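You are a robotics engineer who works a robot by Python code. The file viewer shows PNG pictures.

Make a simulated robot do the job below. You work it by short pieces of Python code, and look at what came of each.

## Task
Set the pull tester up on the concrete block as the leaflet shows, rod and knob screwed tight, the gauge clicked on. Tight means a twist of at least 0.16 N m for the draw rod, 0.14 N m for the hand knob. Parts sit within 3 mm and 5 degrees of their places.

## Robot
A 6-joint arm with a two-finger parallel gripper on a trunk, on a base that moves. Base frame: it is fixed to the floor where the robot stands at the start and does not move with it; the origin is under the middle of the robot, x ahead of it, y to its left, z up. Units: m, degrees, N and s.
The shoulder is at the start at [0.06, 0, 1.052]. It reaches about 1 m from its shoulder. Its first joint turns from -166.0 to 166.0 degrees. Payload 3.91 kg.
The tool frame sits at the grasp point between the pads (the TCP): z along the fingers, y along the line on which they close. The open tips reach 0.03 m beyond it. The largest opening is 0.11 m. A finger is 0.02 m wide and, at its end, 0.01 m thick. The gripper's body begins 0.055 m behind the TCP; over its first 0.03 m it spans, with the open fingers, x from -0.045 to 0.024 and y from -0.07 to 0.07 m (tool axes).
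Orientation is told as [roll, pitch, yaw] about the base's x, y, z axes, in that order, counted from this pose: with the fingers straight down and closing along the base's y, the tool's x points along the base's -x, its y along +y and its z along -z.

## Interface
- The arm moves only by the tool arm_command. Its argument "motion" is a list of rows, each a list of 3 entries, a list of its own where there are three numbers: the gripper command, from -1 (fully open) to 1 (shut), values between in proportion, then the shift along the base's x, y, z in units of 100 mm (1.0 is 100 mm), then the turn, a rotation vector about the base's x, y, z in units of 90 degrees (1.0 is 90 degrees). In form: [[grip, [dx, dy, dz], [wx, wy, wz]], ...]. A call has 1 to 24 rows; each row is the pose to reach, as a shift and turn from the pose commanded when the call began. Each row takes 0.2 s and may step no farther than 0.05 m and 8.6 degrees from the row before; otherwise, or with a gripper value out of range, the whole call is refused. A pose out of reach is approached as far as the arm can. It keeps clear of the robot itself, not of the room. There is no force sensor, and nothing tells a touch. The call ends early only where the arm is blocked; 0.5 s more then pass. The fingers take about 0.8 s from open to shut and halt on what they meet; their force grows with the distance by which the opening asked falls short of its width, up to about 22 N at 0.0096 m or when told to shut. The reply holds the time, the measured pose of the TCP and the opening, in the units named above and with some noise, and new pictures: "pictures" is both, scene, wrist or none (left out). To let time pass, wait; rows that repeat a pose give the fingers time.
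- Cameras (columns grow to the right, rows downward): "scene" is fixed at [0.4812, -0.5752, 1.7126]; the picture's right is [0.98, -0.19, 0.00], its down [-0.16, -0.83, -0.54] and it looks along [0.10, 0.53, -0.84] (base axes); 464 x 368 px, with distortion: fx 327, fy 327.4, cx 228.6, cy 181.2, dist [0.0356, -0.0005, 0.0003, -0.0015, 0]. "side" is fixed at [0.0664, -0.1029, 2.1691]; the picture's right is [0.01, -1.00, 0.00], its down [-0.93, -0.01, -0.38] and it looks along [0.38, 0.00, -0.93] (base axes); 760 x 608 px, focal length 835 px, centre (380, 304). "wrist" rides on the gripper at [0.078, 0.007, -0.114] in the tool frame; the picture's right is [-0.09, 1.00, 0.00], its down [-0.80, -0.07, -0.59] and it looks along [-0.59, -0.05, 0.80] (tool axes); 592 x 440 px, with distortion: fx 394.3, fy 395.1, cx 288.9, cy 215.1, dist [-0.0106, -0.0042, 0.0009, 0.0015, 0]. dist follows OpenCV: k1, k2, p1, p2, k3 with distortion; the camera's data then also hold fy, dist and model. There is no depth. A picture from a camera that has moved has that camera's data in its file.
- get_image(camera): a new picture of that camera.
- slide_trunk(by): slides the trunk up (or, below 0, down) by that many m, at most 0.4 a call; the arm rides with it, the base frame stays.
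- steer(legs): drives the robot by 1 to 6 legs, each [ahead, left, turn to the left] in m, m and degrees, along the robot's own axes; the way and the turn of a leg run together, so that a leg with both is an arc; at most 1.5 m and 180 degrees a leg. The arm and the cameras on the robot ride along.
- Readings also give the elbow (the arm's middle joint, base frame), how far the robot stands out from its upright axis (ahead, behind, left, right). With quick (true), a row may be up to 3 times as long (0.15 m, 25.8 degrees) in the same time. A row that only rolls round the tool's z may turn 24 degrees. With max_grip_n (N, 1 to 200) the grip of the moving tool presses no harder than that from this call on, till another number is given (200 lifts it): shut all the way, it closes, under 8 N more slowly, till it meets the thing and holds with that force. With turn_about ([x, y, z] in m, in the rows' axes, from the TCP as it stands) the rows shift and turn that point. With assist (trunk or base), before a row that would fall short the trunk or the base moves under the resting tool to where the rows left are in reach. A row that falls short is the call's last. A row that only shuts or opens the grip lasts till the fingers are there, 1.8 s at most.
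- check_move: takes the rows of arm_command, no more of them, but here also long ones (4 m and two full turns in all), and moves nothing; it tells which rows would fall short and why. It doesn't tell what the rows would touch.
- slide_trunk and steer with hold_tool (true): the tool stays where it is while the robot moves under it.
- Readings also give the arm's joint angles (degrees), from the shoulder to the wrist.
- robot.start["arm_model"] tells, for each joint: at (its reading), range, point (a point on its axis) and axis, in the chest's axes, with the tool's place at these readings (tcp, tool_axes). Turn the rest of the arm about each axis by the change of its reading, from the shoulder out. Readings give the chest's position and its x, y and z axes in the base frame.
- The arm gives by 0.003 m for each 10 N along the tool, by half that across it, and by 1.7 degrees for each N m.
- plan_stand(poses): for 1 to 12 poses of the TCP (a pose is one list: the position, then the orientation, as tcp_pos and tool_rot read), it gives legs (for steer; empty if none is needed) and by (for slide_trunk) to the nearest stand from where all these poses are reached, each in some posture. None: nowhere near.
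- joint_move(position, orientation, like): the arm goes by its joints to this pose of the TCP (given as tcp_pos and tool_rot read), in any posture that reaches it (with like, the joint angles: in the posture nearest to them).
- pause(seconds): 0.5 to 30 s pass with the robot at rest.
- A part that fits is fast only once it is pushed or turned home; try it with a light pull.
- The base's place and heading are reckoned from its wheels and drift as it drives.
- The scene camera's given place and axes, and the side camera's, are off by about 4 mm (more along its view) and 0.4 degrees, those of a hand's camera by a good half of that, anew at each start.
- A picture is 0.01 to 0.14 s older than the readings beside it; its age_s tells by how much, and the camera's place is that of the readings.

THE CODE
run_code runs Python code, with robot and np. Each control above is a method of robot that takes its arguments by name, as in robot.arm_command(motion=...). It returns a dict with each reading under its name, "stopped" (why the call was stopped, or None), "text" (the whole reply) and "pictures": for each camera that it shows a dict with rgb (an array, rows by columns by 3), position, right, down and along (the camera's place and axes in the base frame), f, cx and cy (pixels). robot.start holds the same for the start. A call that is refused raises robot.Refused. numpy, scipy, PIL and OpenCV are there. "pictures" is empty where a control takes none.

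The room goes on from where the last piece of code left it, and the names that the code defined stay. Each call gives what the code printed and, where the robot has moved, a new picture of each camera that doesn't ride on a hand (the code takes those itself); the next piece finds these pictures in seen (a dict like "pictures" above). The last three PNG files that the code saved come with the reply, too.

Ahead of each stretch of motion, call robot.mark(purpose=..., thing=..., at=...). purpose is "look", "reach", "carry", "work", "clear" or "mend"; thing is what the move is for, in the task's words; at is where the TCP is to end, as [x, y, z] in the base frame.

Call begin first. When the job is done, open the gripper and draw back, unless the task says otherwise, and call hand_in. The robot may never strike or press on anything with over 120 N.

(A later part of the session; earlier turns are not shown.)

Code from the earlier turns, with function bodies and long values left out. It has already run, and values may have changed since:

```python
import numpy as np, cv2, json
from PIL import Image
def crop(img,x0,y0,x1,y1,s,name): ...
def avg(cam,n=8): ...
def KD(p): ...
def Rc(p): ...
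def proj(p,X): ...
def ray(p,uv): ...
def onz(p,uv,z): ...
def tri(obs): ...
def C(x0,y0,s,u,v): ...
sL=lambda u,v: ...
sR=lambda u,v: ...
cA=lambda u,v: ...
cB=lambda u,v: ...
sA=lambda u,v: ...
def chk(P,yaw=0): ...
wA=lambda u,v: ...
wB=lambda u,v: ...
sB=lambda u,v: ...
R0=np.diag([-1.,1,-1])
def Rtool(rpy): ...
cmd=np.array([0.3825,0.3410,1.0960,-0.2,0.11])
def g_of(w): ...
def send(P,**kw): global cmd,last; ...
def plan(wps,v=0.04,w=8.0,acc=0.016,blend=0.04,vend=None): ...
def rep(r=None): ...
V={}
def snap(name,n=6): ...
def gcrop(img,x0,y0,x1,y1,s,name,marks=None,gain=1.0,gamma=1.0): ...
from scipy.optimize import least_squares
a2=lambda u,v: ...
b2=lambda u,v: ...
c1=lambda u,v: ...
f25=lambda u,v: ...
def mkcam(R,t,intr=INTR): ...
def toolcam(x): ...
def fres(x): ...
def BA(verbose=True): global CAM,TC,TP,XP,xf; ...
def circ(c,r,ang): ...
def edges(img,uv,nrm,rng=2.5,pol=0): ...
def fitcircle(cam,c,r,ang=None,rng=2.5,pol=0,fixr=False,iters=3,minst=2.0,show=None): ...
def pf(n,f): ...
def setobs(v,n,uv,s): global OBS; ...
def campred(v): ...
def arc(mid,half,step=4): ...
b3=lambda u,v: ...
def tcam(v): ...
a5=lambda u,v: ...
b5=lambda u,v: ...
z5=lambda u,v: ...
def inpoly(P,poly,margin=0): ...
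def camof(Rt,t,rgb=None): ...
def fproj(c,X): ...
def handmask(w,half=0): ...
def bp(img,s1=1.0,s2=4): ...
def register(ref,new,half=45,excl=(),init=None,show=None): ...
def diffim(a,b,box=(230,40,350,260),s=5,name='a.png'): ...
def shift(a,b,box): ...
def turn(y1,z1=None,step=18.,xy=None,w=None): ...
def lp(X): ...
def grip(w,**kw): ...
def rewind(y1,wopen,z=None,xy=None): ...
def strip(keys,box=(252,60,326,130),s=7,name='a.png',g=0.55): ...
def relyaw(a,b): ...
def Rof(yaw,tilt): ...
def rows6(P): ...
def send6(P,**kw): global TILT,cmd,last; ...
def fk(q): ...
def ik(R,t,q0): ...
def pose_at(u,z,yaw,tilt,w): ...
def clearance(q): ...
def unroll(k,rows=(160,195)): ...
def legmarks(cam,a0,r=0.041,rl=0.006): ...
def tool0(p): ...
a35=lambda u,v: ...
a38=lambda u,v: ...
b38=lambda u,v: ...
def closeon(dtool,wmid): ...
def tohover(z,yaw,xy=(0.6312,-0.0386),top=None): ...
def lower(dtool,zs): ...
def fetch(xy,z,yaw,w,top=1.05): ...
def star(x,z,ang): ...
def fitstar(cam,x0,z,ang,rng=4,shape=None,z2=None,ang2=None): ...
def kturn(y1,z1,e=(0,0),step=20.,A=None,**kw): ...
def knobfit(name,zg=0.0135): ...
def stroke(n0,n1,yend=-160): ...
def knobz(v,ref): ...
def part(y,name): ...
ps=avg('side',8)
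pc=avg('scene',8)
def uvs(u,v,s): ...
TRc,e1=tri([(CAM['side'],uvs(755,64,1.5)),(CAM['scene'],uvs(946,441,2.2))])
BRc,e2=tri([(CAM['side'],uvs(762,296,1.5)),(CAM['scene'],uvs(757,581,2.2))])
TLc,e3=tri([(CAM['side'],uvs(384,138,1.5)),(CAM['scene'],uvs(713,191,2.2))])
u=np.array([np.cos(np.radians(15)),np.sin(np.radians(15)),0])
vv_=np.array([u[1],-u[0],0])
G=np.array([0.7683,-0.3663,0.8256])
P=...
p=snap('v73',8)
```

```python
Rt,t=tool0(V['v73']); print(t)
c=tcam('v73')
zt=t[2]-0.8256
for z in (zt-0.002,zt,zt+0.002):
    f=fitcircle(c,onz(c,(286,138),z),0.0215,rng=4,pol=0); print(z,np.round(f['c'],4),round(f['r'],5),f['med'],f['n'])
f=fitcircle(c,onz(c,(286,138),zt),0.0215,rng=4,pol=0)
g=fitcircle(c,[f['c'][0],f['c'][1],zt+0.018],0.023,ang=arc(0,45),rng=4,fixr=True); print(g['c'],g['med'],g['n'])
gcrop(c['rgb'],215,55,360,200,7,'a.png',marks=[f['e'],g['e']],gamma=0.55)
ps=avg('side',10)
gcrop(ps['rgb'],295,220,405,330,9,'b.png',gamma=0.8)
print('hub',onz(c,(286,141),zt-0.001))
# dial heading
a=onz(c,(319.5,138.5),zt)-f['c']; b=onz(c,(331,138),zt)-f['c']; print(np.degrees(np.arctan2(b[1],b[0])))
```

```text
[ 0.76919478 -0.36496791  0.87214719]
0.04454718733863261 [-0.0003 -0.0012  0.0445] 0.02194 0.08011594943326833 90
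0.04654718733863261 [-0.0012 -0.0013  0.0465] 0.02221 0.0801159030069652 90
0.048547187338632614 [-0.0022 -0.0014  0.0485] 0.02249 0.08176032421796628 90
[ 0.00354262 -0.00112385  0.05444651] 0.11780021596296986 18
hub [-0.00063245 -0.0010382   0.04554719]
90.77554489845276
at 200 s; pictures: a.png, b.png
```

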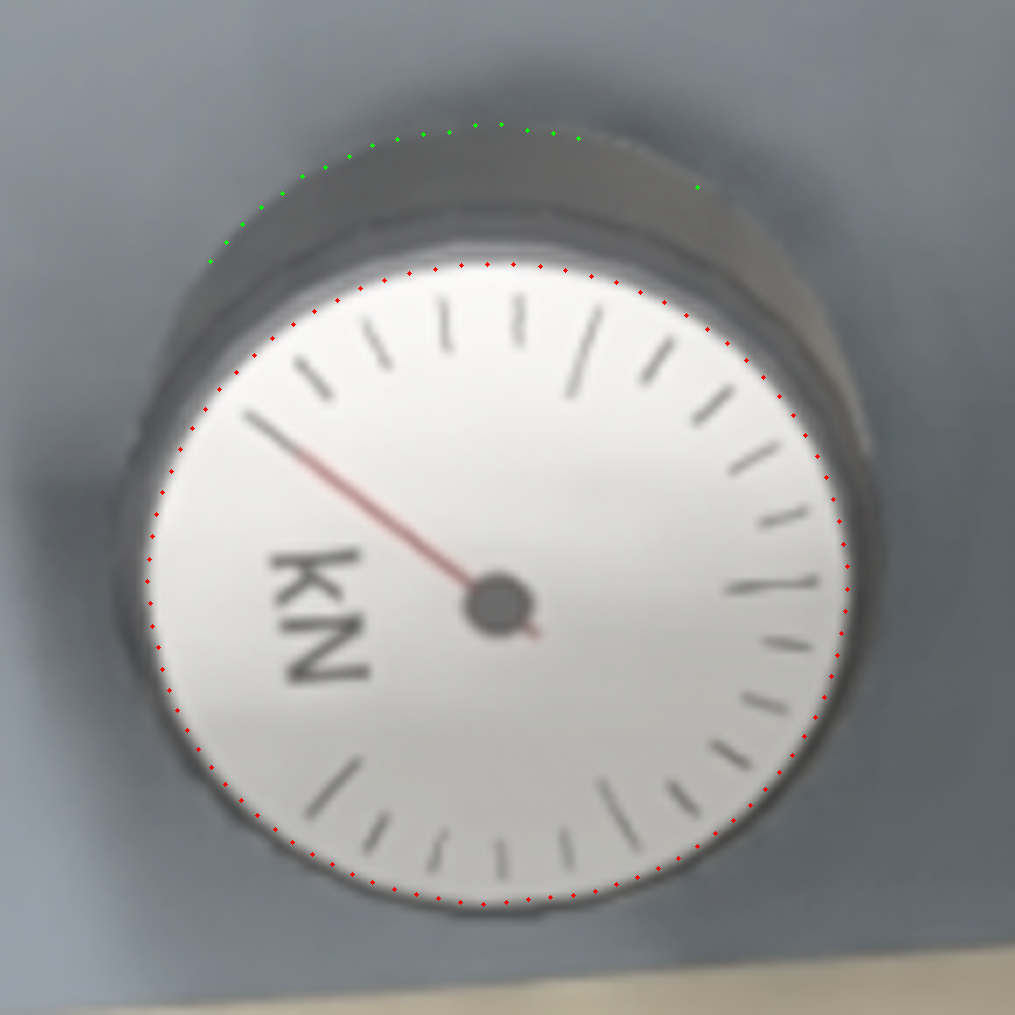

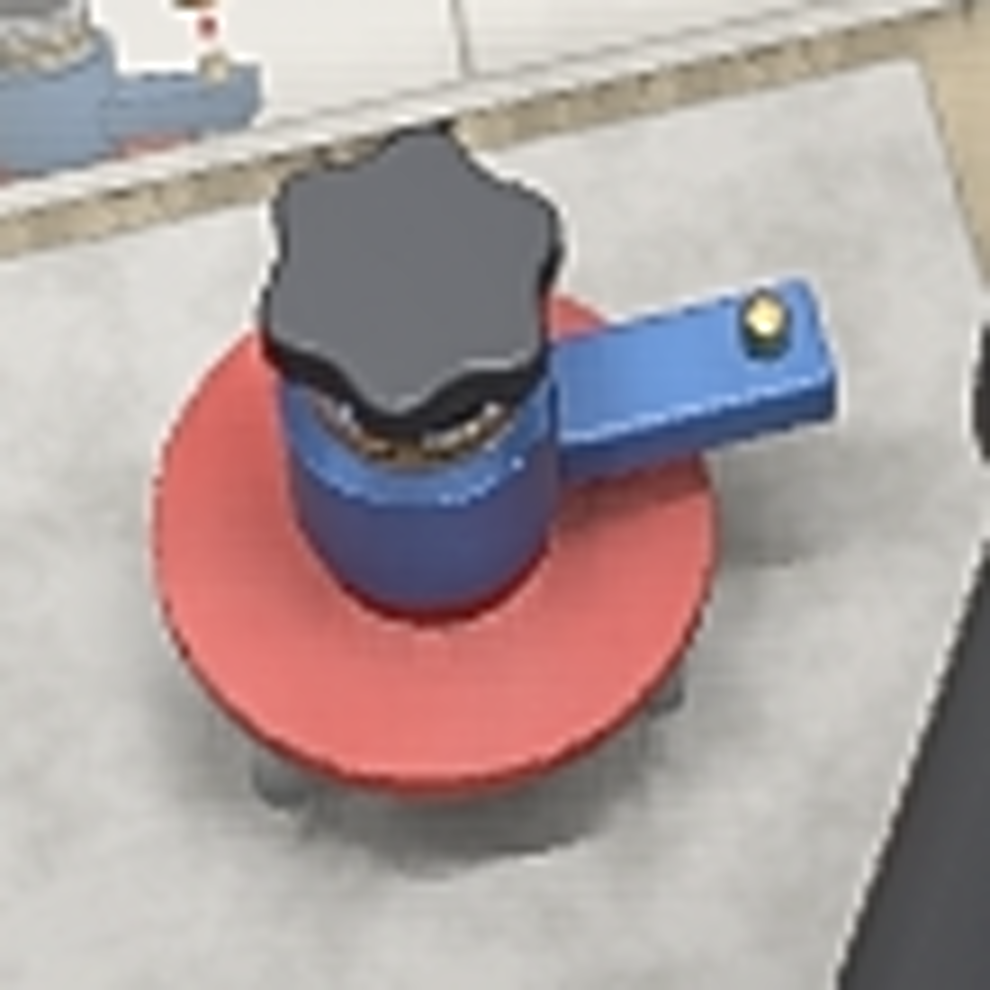

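```python
Rt=Rof(cmd[3],0).as_matrix()@R0; q=cmd.copy(); q[:2]+=(Rt@np.array([-0.0009,-0.0012,0]))[:2]
r=send([[q[0],q[1],z,q[3],w] for z,w in ((0.859,0.070),(0.843,0.067),(0.8345,0.064),(0.8318,0.062))]); rep()
p=snap('v74',8)
Rt,t=tool0(V['v74']); print(t)
c=tcam('v74')
zt=t[2]-0.8256
uv0=proj(c,[0,0,zt])[0]
f=fitcircle(c,[0,0,zt],0.0222,rng=4,pol=0); print(zt,np.round(f['c'],4),round(f['r'],5),f['med'],f['n'])
f2=fitcircle(c,[0,0,zt],0.022,rng=4,pol=0,fixr=True); print(np.round(f2['c'],4),f2['med'],f2['n'])
gcrop(c['rgb'],140,60,440,260,4,'a.png',marks=[f['e']],gamma=0.7)
```

```text
t 201.1 tcp [0.7674, -0.3668, 0.8326] rot [-0.1, 0.3, -75.0] w 0.0624 err mm [ 0.1 -0.8  0.8] dyaw 0.00 q [22.1, 69.5, 0.0, 48.1, 0.2, 62.6, 52.8] chest [0.1027, -0.0498, 1.0521]
v74 cam in tool [ 0.0765  0.0077 -0.1128] [-0.5926 -0.0519  0.8038] [-0.0878  0.9962 -0.0004]
[ 0.76787822 -0.36644042  0.83201752]
0.006417518465733685 [0.0002 0.0008 0.0064] 0.02224 0.09846060314669501 90
[0.001  0.0008 0.0051] 0.09789445230562469 90
at 201 s; pictures: scene, side, a.png
```

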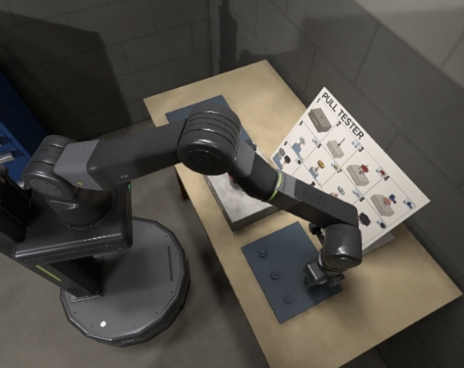

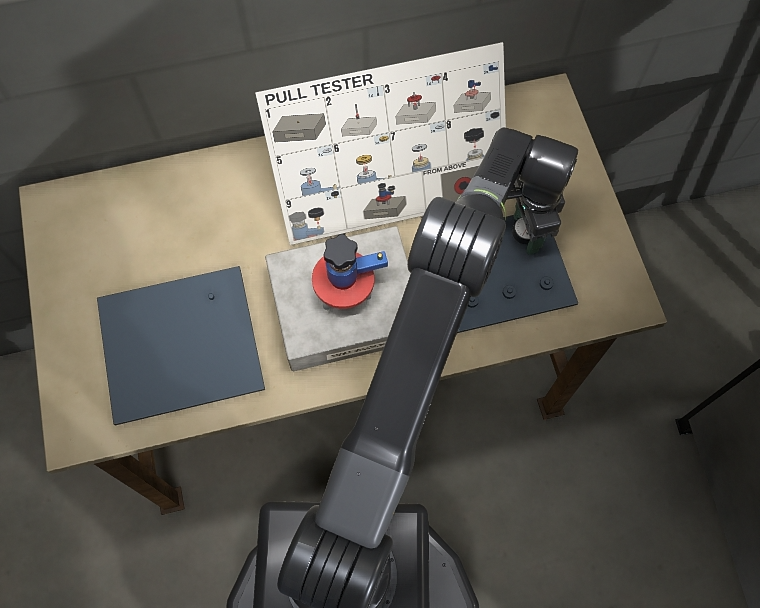

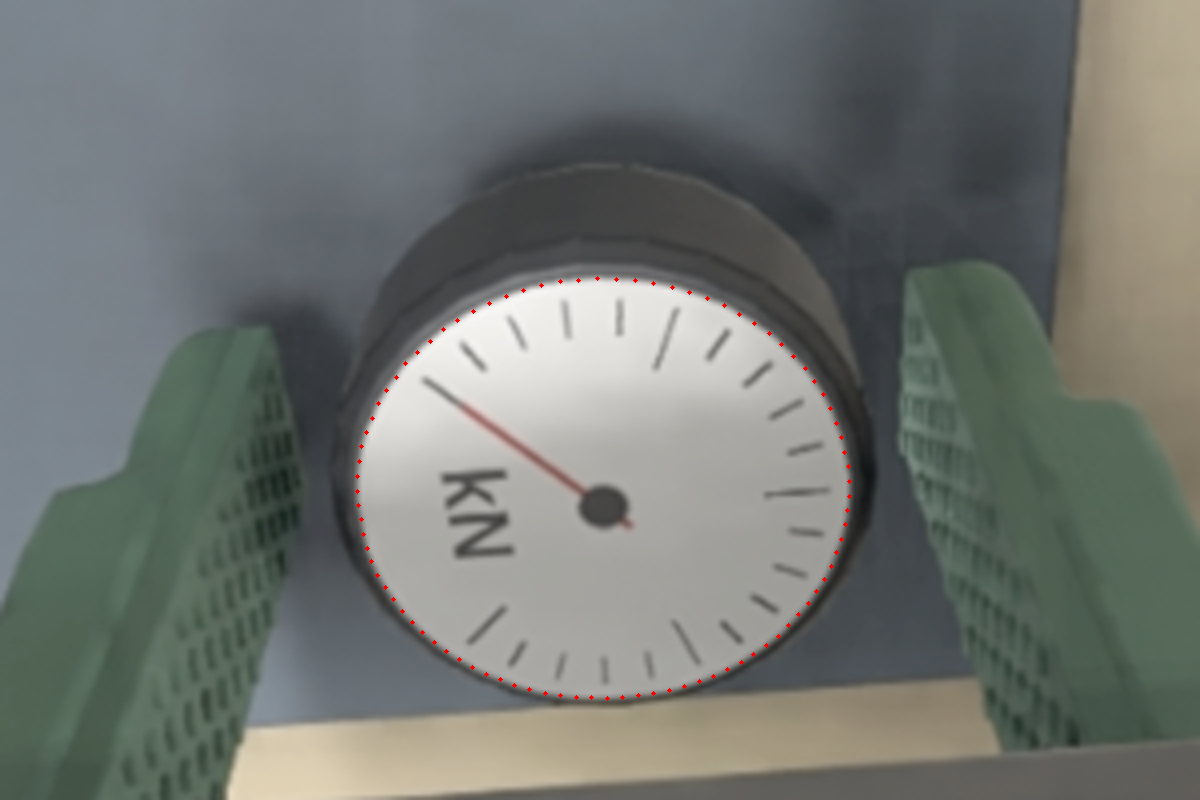

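```python
r=closeon([0.0003,0.0007,0],0.055); rep()
p=snap('v75',8)
c=tcam('v75')
f=fitcircle(c,[0,0,0.0064],0.0222,rng=4,pol=0); print(np.round(f['c'],4),round(f['r'],5),f['med'],f['n'])
gcrop(c['rgb'],140,60,440,260,4,'a.png',marks=[f['e']],gamma=0.7)
```

```text
t 202.6 tcp [0.7673, -0.3654, 0.8318] rot [0.0, 0.0, -74.9] w 0.049 err mm [-0.6  0.1  0. ] dyaw 0.10 q [22.0, 69.3, 0.0, 48.5, 0.0, 62.1, 52.9] chest [0.1027, -0.0497, 1.0521]
v75 cam in tool [ 0.0763  0.0068 -0.1144] [-0.5915 -0.0521  0.8047] [-0.0889  0.996  -0.0009]
[-0.0001 -0.0001  0.0064] 0.02215 0.09925072587759366 90
at 203 s; pictures: scene, side, a.png
```

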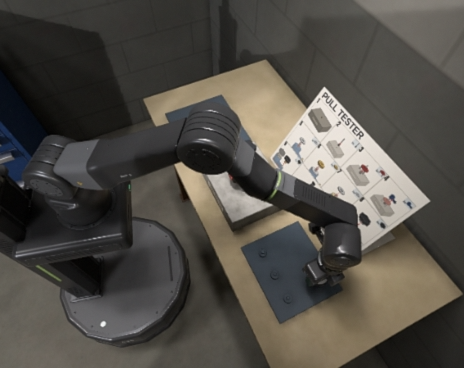

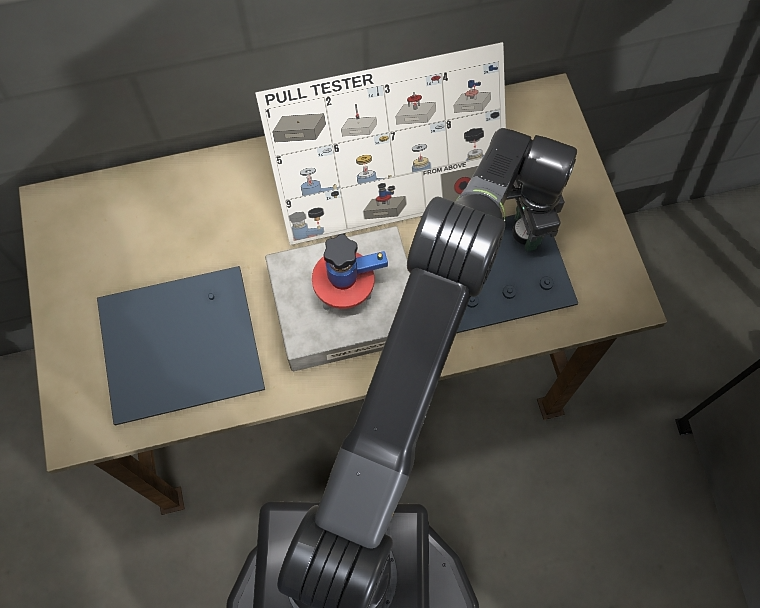

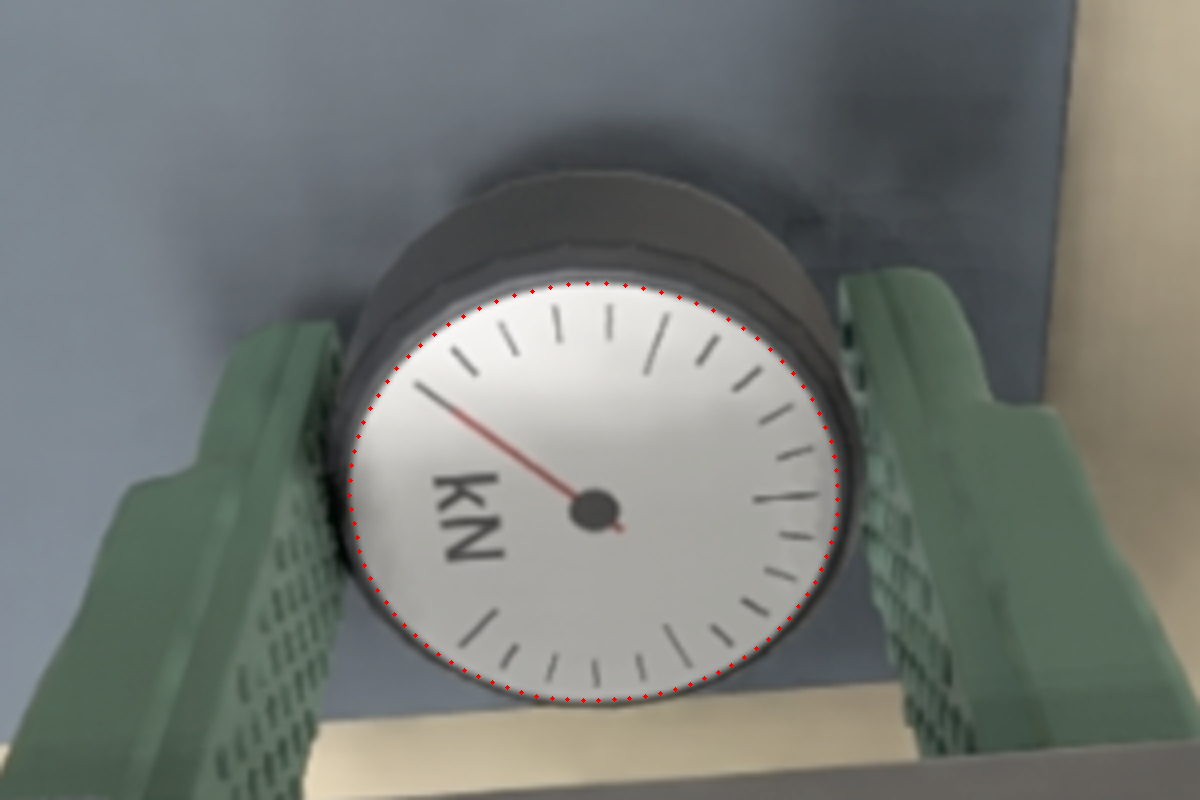

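```python
NP=onz(CAM['side'],(379.5,254.7),0.9545); print('nipple',NP, np.linalg.norm(NP[:2]-[0.6313,-0.0405]), np.degrees(np.arctan2(NP[1]+0.0405,NP[0]-0.6313)))
ax=np.array([np.cos(np.radians(-75)),np.sin(np.radians(-75))])
H=NP[:2]+0.020*ax+np.array([-0.0003,0.001])
robot.mark(purpose='carry',thing='gauge',at=[float(NP[0]),float(NP[1]),0.99])
P=plan([[cmd[0],cmd[1],0.93,-75,0],[H[0]+0.11*ax[0]+0.012,H[1]+0.11*ax[1],1.034,-75,0],[H[0],H[1],1.022,-75,0]],v=0.038,w=8.3,acc=0.012,blend=[0.06,0.07],vend=0.007)
print(np.round(P,4))
r=send(P); rep()
p=snap('v76',10)
Image.fromarray(cv2.resize(p['rgb'],None,fx=2,fy=2,interpolation=cv2.INTER_CUBIC)).save('a.png')
```

```text
nipple [ 0.64831601 -0.10111303  0.9545    ] 0.06295620917059172 -74.31887256427365
[[  0.7679  -0.3655   0.8432 -75.       0.    ]
 [  0.7679  -0.3655   0.8659 -75.       0.    ]
 [  0.7663  -0.3626   0.8991 -75.       0.    ]
 [  0.7593  -0.3494   0.9325 -75.       0.    ]
 [  0.7473  -0.3267   0.9586 -75.       0.    ]
 [  0.7329  -0.2997   0.9789 -75.       0.    ]
 [  0.7185  -0.2725   0.999  -75.       0.    ]
 [  0.7039  -0.2431   1.0154 -75.       0.    ]
 [  0.6893  -0.2109   1.0251 -75.       0.    ]
 [  0.6767  -0.1807   1.0278 -75.       0.    ]
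 [  0.6672  -0.1563   1.0262 -75.       0.    ]
 [  0.6602  -0.1379   1.0241 -75.       0.    ]
 [  0.6556  -0.1256   1.0227 -75.       0.    ]
 [  0.6532  -0.1194   1.022  -75.       0.    ]]
t 206.3 tcp [0.652, -0.1213, 1.0213] rot [0.0, -0.1, -74.9] w 0.049 err mm [-1.2 -1.9 -0.7] dyaw 0.10 q [0.7, 33.6, 0.0, 83.9, -0.1, 62.3, 74.3] chest [0.1018, -0.0508, 1.0515]
v76 cam in tool [ 0.0769  0.009  -0.1131] [-0.5919 -0.0523  0.8042] [-0.0904  0.9959 -0.0018]
at 206 s; pictures: scene, side, a.png
```

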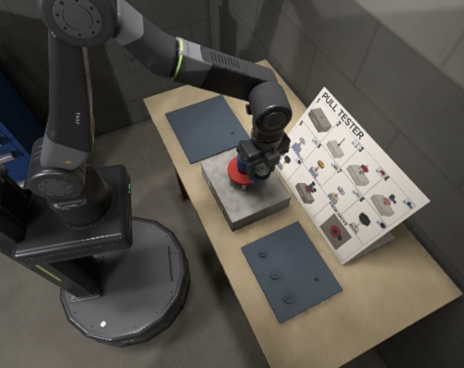

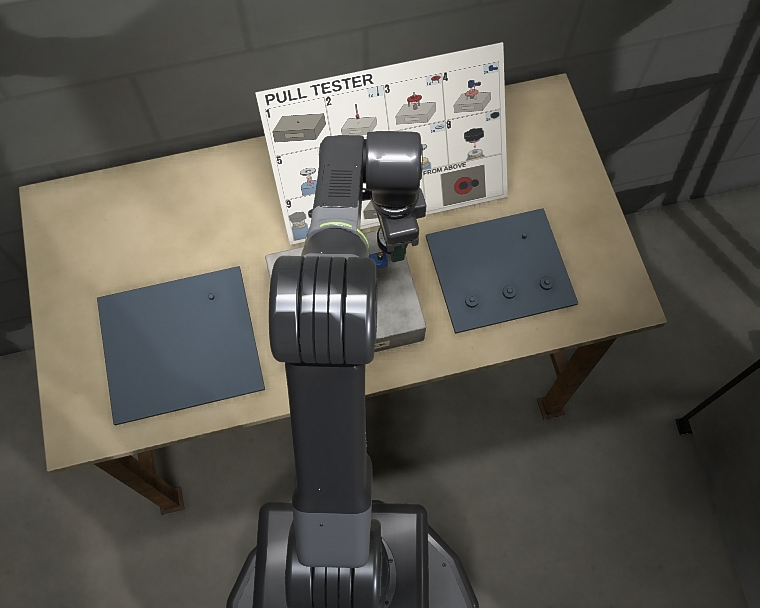

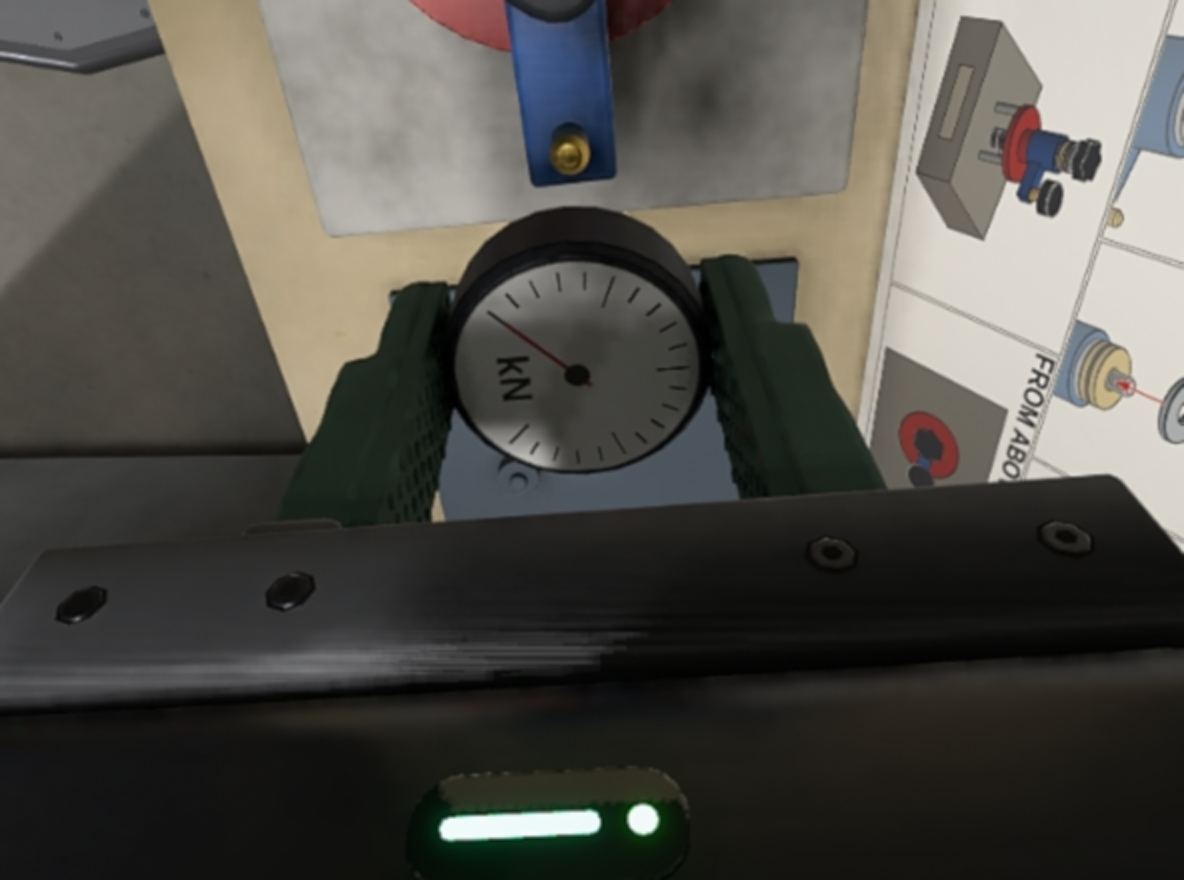

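```python
Rt,t=tool0(V['v76']); print(t)
c=tcam('v76')
fg=fitcircle(c,[0,0,0.0064],0.0222,rng=3,pol=0); print('gauge',np.round(fg['c'],4),round(fg['r'],5),fg['med'],fg['n'])
gcrop(c['rgb'],255,45,320,105,16,'a.png',gamma=0.6)
ps=avg('side',10); pc=avg('scene',10)
gcrop(ps['rgb'],355,215,425,285,14,'b.png',gamma=0.6,marks=[proj(CAM['side'],NP),proj(CAM['side'],t+[0,0,-0.0464])])
gcrop(pc['rgb'],232,145,292,205,16,'c.png',gamma=0.6,marks=[proj(CAM['scene'],NP),proj(CAM['scene'],t+[0,0,-0.0464])])
```

```text
[ 0.65352566 -0.12129838  1.02112839]
gauge [-0.0001 -0.0001  0.0064] 0.02215 0.10094397846127875 81
at 206 s; pictures: a.png, b.png, c.png
```

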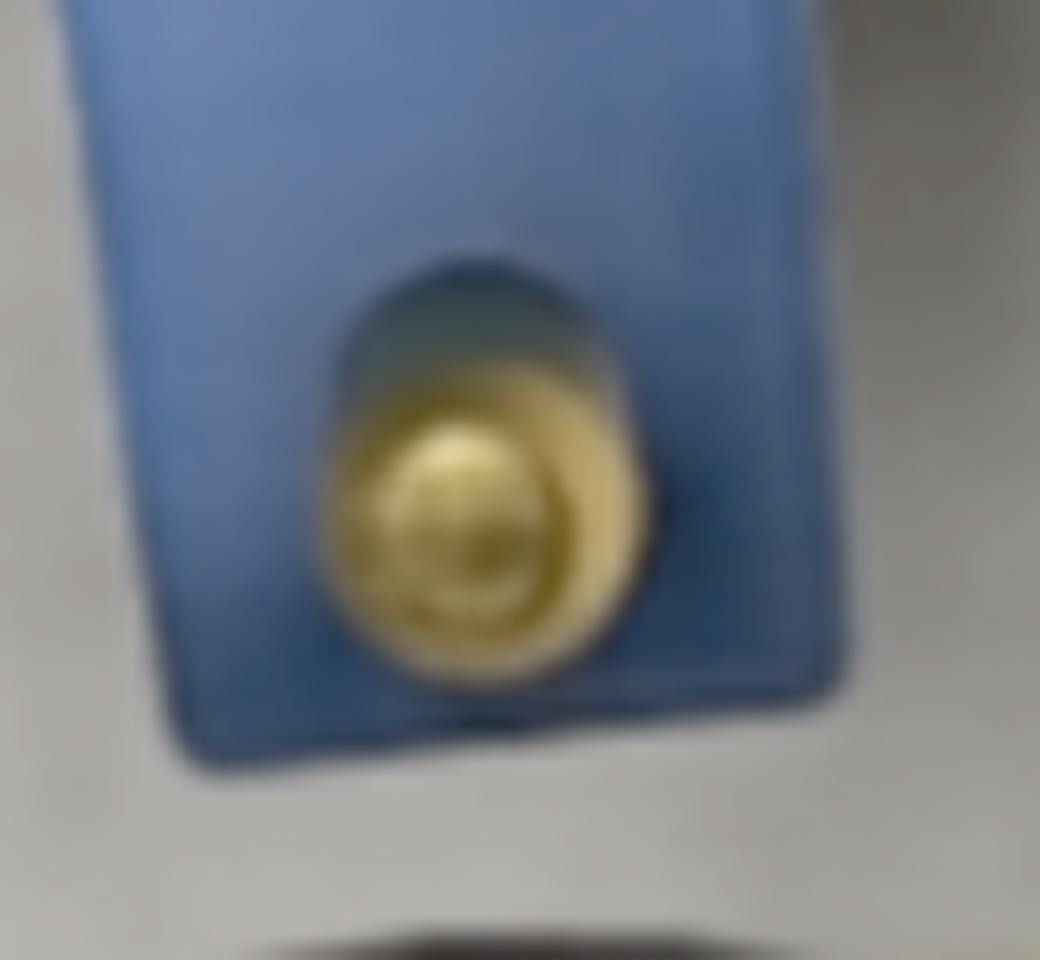

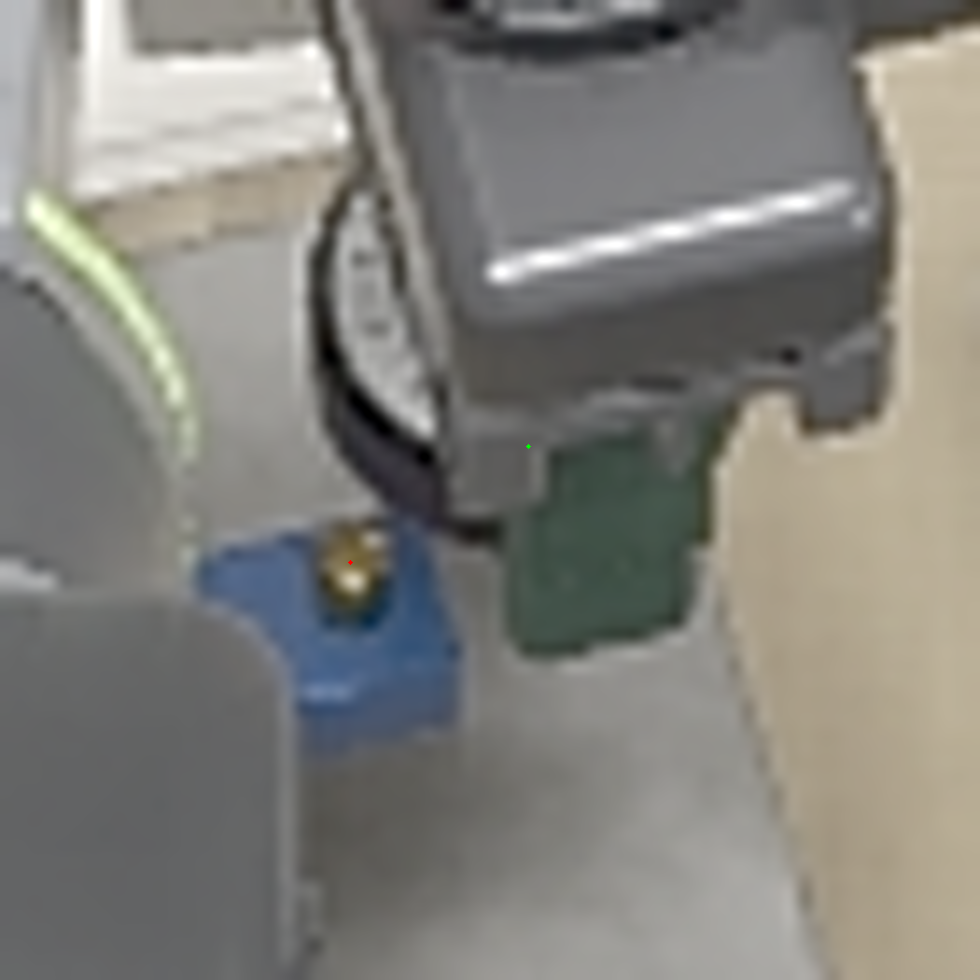

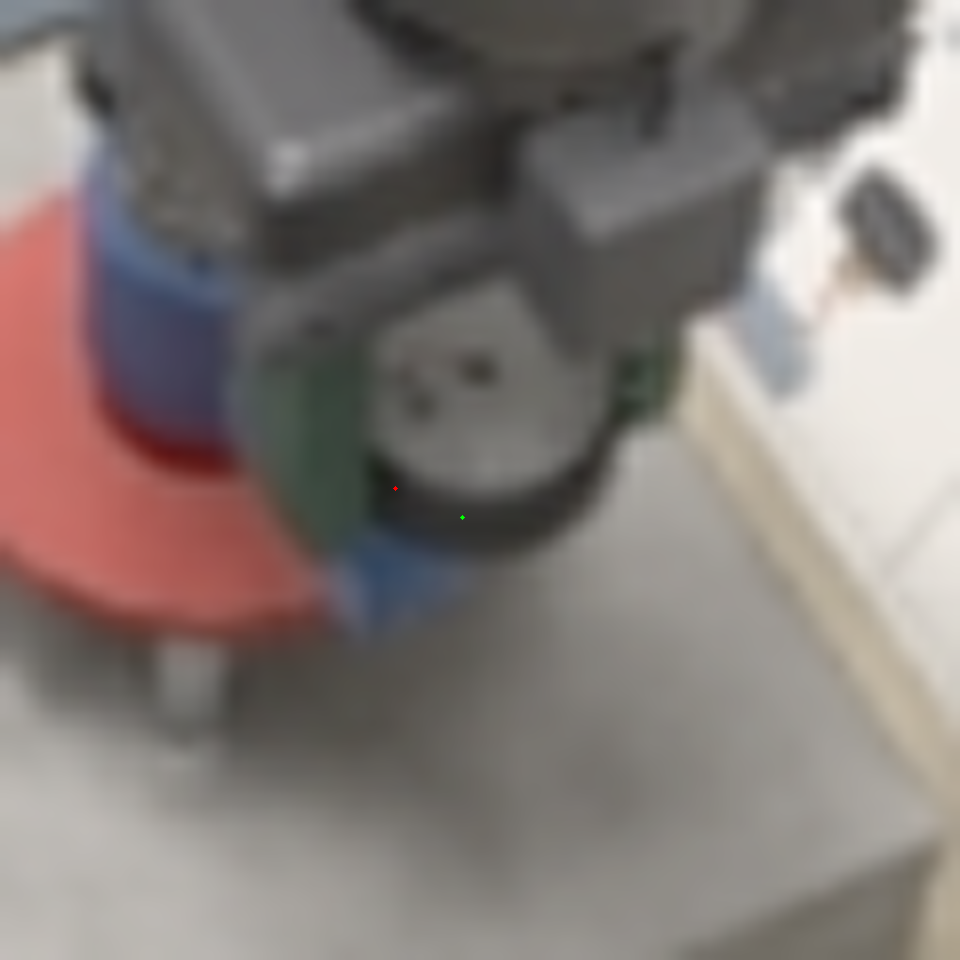

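```python
uvr=((483+0.5)/16-0.5+255,(527+0.5)/16-0.5+45)
for zw in (0.950,0.952,0.954):
    z=t[2]-zw
    f=fitcircle(c,onz(c,uvr,z),0.0049,ang=arc(180,110),rng=2,pol=0); print(zw,np.round(f['c'],4),round(f['r'],5),f['med'],f['n'], np.round(t+Rt@f['c'],4))
f=fitcircle(c,onz(c,uvr,t[2]-0.952),0.0049,ang=arc(180,110),rng=2,pol=0)
fb=fitcircle(c,[f['c'][0],f['c'][1],t[2]-0.941],0.0049,ang=arc(0,70),rng=2,pol=0); print('base',np.round(fb['c'],4),fb['r'],fb['med'],fb['n'])
def cc(u,v): return ((u+0.5)/16-0.5+255,(v+0.5)/16-0.5+45)
for nm,uv in dict(L0=(68,0),L1=(170,700),R0=(828,0),R1=(850,650),E0=(230,778),E1=(800,712)).items(): print(nm,np.round(onz(c,cc(*uv),t[2]-0.940),4))
gcrop(c['rgb'],255,45,320,105,16,'a.png',gamma=0.6,marks=[f['e'],fb['e'],proj(c,circ(np.array([f['c'][0],f['c'][1],t[2]-0.941]),f['r'],np.arange(0,360,10.)))])
cw=campred('v76')
print(tri([(cw,uvr),(CAM['side'],((352+0.5)/14-0.5+355,(563+0.5)/14-0.5+215))]))
```

```text
0.95 [0.0194 0.     0.0711] 0.00459 0.09499994961667843 56 [ 0.6486 -0.1025  0.95  ]
0.952 [0.0201 0.0001 0.0691] 0.00455 0.09118848543257838 56 [ 0.6486 -0.1019  0.952 ]
0.954 [0.0207 0.0002 0.0671] 0.00449 0.09277680165156434 56 [ 0.6485 -0.1013  0.954 ]
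base [ 0.02   -0.0001  0.0801] 0.0044693915711041575 0.013719166511332537 36
L0 [ 0.0326 -0.0109  0.0811]
L1 [ 0.0118 -0.0105  0.0811]
R0 [0.0305 0.0113 0.0811]
R1 [0.0114 0.0108 0.0811]
E0 [ 0.0091 -0.0089  0.0811]
E1 [0.0096 0.0091 0.0811]
(array([ 0.64860309, -0.10143636,  0.95379023]), [array([-0.04, -0.1 ]), array([ 0.02, -0.02])])
at 206 s; pictures: a.png
```

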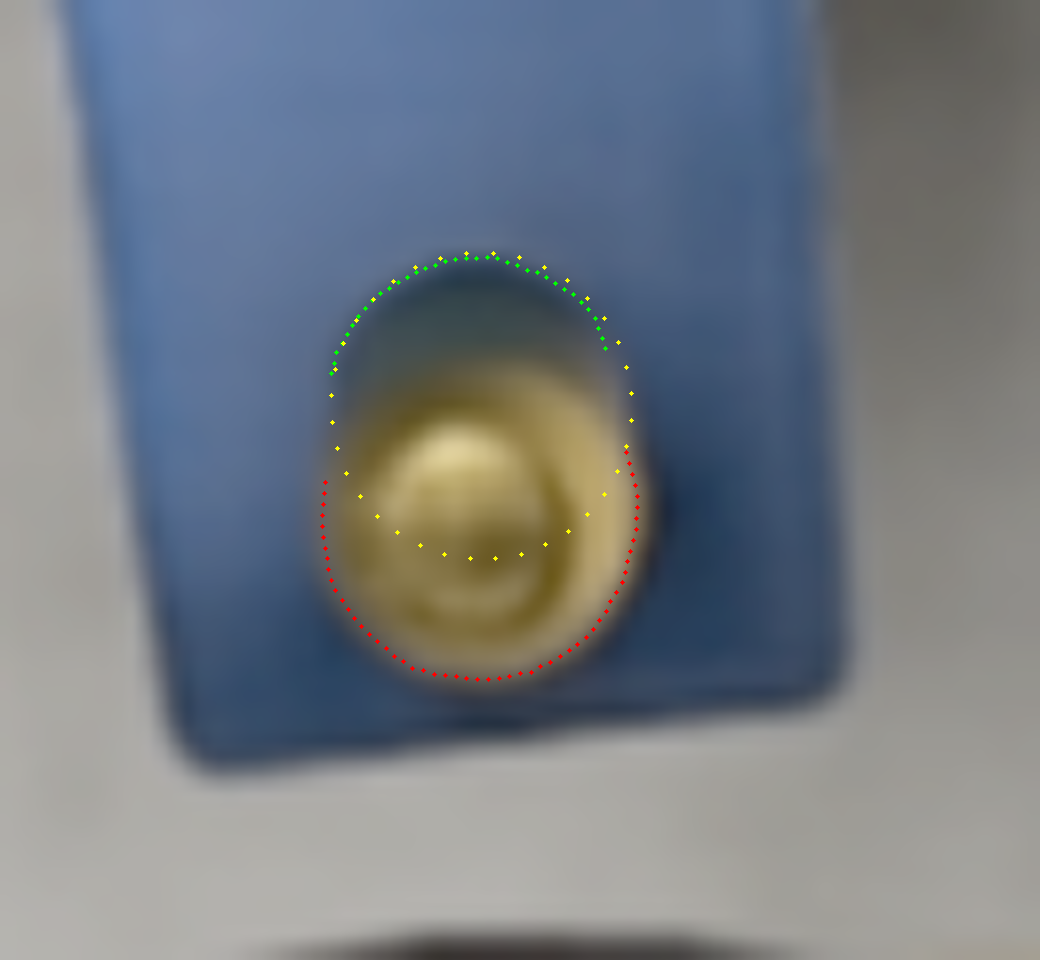

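```python
Rt_=Rof(cmd[3],0).as_matrix()@R0; b0=cmd.copy()
rows=[]
for dx,dz in ((0.006,0.001),(0.0145,0.005),(0.0195,0.0105),(0.0204,0.0155)):
    q=b0.copy(); q[:3]+=Rt_@np.array([dx,0.0001*dx/0.0204,dz]); rows.append(q)
r=send(rows); rep()
p=snap('v77',10)
Rt,t=tool0(V['v77']); print(t)
c=tcam('v77')
gcrop(c['rgb'],150,0,430,200,4,'a.png',gamma=0.7)
gcrop(V['v76']['rgb'],150,0,430,200,4,'b.png',gamma=0.7)
```

```text
t 207.4 tcp [0.6489, -0.1013, 1.0088] rot [0.0, -0.1, -74.9] w 0.049 err mm [ 0.9 -1.6  2.3] dyaw 0.10 q [-1.7, 33.8, 0.0, 86.2, -0.1, 59.9, 76.7] chest [0.1019, -0.0507, 1.0515]
v77 cam in tool [ 0.0775  0.0053 -0.1131] [-0.5918 -0.0537  0.8043] [-0.089  0.996  0.001]
[ 0.64812986 -0.10124499  1.00827286]
at 207 s; pictures: scene, side, a.png, b.png
```

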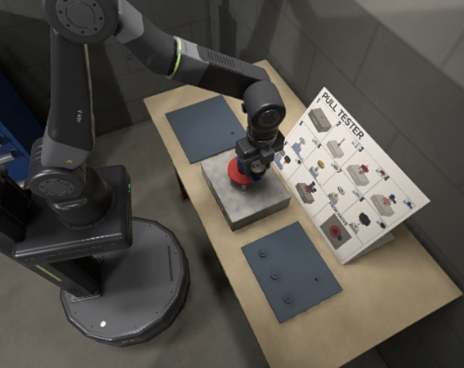

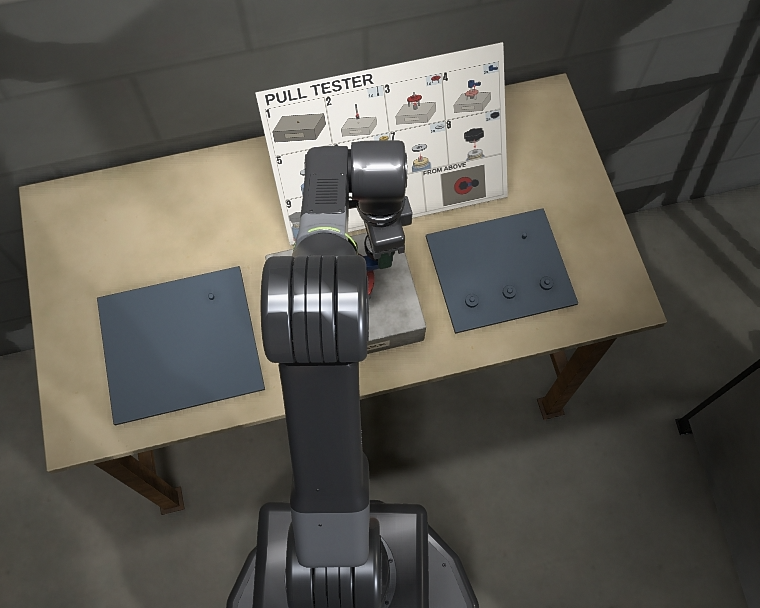

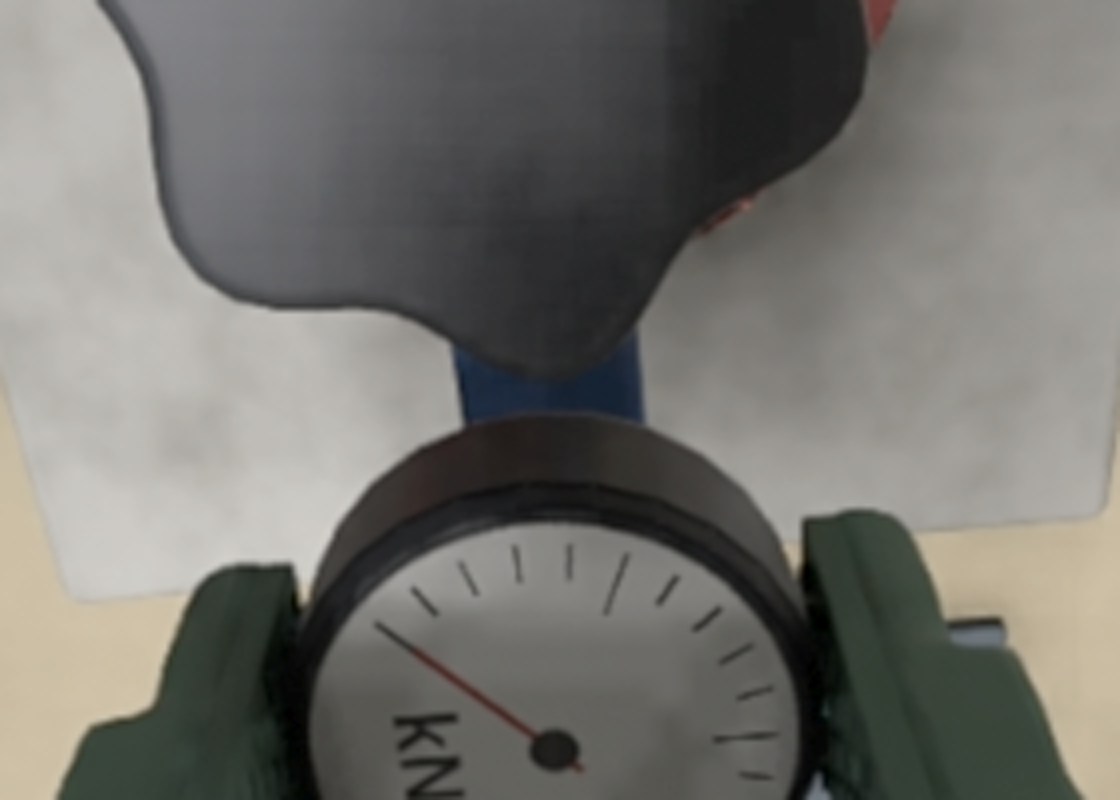

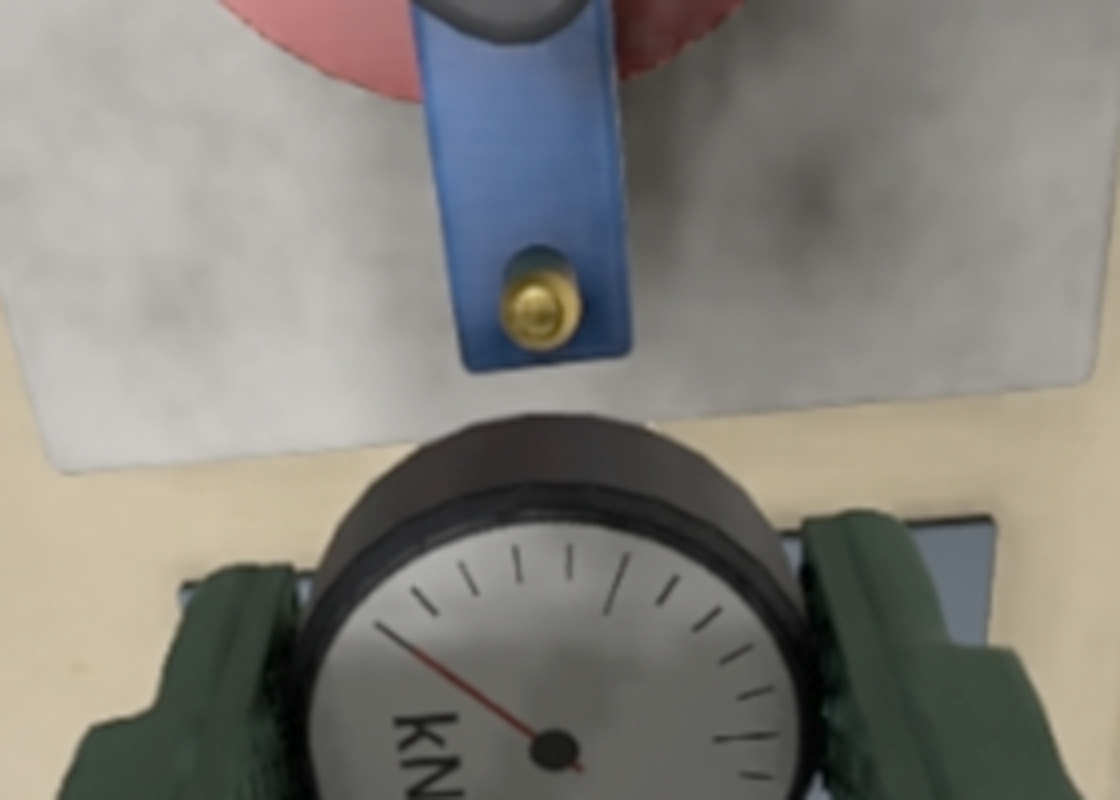

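```python
c6=tcam('v76'); c7=tcam('v77'); t6=tool0(V['v76'])[1]
def c4(u,v): return np.array([(u+0.5)/4-0.5+150,(v+0.5)/4-0.5])
def seg(img,a,b,n=20,rng=2.5):
    a,b=c4(*a),c4(*b); uv=np.linspace(a,b,n); d=(b-a)/np.linalg.norm(b-a); nn=np.tile([d[1],-d[0]],(n,1))
    e,st=edges(img,uv,nn,rng,0); return e[st>1.5]
def linefit(c,e,z):
    X=onz(c,e,z)[:,:2]; m=X.mean(0); d=np.linalg.svd(X-m)[2][0]; return m,d
feat=dict(armL=((413,10),(461,340),(453,350),(463,415),0.940),armR=((613,10),(632,330),(638,335),(644,412),0.940),
 blkL=((0,295),(50,450),(5,385),(65,580),0.8465),blkR=((1112,215),(1095,350),(1119,390),(1106,490),0.8465),
 blkE1=((90,471),(400,444),(90,602),(180,594),0.8465),blkE2=((720,415),(1060,385),(950,530),(1085,516),0.8465))
E={k:(seg(c6['rgb'],v[0],v[1]),seg(c7['rgb'],v[2],v[3]),v[4]) for k,v in feat.items()}
# lobe tip
def lobe(c,uv,z):
    X=onz(c,c4(*uv),z); f=fitcircle(c,X+[0.006,0,0],0.006,ang=arc(180,40),rng=2.5); return f
def res(d,ret=False):
    out=[]
    for k,(e6,e7,zw) in E.items():
        m,dd=linefit(c6,e6,t6[2]-zw); nrm=np.array([dd[1],-dd[0]])
        X=onz(c7,e7,t6[2]-zw-d[2])[:,:2]+d[:2]
        rr=((X-m)@nrm); out.append(np.median(rr)/(0.114+t6[2]-zw)*394)
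    a=lobe(c6,(515,45),t6[2]-1.004); b=lobe(c7,(555,378),t6[2]-1.004-d[2])
    out.append(((a['c'][0]-a['r'])-(b['c'][0]-b['r']+d[0]))/0.12*394)
    return np.array(out)
s=least_squares(res,[0.0204,0,0.0135],x_scale=1e-3,diff_step=None,jac=lambda d:np.array([(res(d+h)-res(d-h))/2e-4 for h in np.eye(3)*1e-4]).T)
print(np.round(s.x,4),np.round(s.fun,2))
for dz in (0.013,0.0145,0.0155):
    s2=least_squares(lambda d:res(np.r_[d,dz]),[0.0204,0],jac=lambda d:np.array([(res(np.r_[d+h,dz])-res(np.r_[d-h,dz]))/2e-4 for h in np.eye(2)*1e-4]).T,x_scale=1e-3); print(dz,np.round(s2.x,4),np.round(s2.fun,2))
for k in ('armL','armR'): print(k,np.round(np.median(onz(c7,E[k][1],t[2]-0.940),0),4))
```

```text
[ 0.0212 -0.0007  0.0131] [ 0.22 -0.51  0.03  0.39  0.24  0.3   0.23]
0.013 [ 0.0212 -0.0007] [ 0.21 -0.5   0.    0.42  0.23  0.3   0.22]
0.0145 [ 0.0206 -0.0007] [ 0.4  -0.67  0.73 -0.33  0.41  0.48  0.38]
0.0155 [ 0.0202 -0.0008] [ 0.53 -0.78  1.21 -0.83  0.54  0.61  0.49]
armL [ 0.0128 -0.0104  0.0683]
armR [0.0119 0.0113 0.0683]
at 207 s; pictures: none, as the robot has not moved
```

```python
r=lower([-0.0007,0.0006],[1.0045,1.001,0.9975,0.9945,0.9925]); rep()
def gstate(name):
    p=snap(name,8); Rt,t=tool0(p); c=tcam(name)
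    f=fitcircle(c,GC,0.02215,rng=4,pol=0,fixr=True)
    print(name,'tool',np.round(t,4),'gauge in tool',np.round(f['c'],4),round(f['med'],2),f['n'],'gauge top z %.4f'%(t[2]-f['c'][2]))
    return c,t,f
GC=[0,0,0.0064]
c,t,f=gstate('v78')
gcrop(c['rgb'],150,0,430,260,4,'a.png',gamma=0.7,marks=[f['e']])
```

```text
t 208.7 tcp [0.6477, -0.1018, 0.9924] rot [0.0, 0.0, -74.9] w 0.049 err mm [-1.1 -1.6 -0.1] dyaw 0.10 q [-1.5, 35.2, 0.0, 87.0, 0.1, 57.8, 76.4] chest [0.1018, -0.0504, 1.0515]
v78 cam in tool [ 0.0767  0.0073 -0.1143] [-0.5914 -0.052   0.8047] [-0.0886  0.9961 -0.0008]
v78 tool [ 0.6481 -0.102   0.9924] gauge in tool [-0.0001 -0.0001  0.0065] 0.1 81 gauge top z 0.9859
at 209 s; pictures: scene, side, a.png
```

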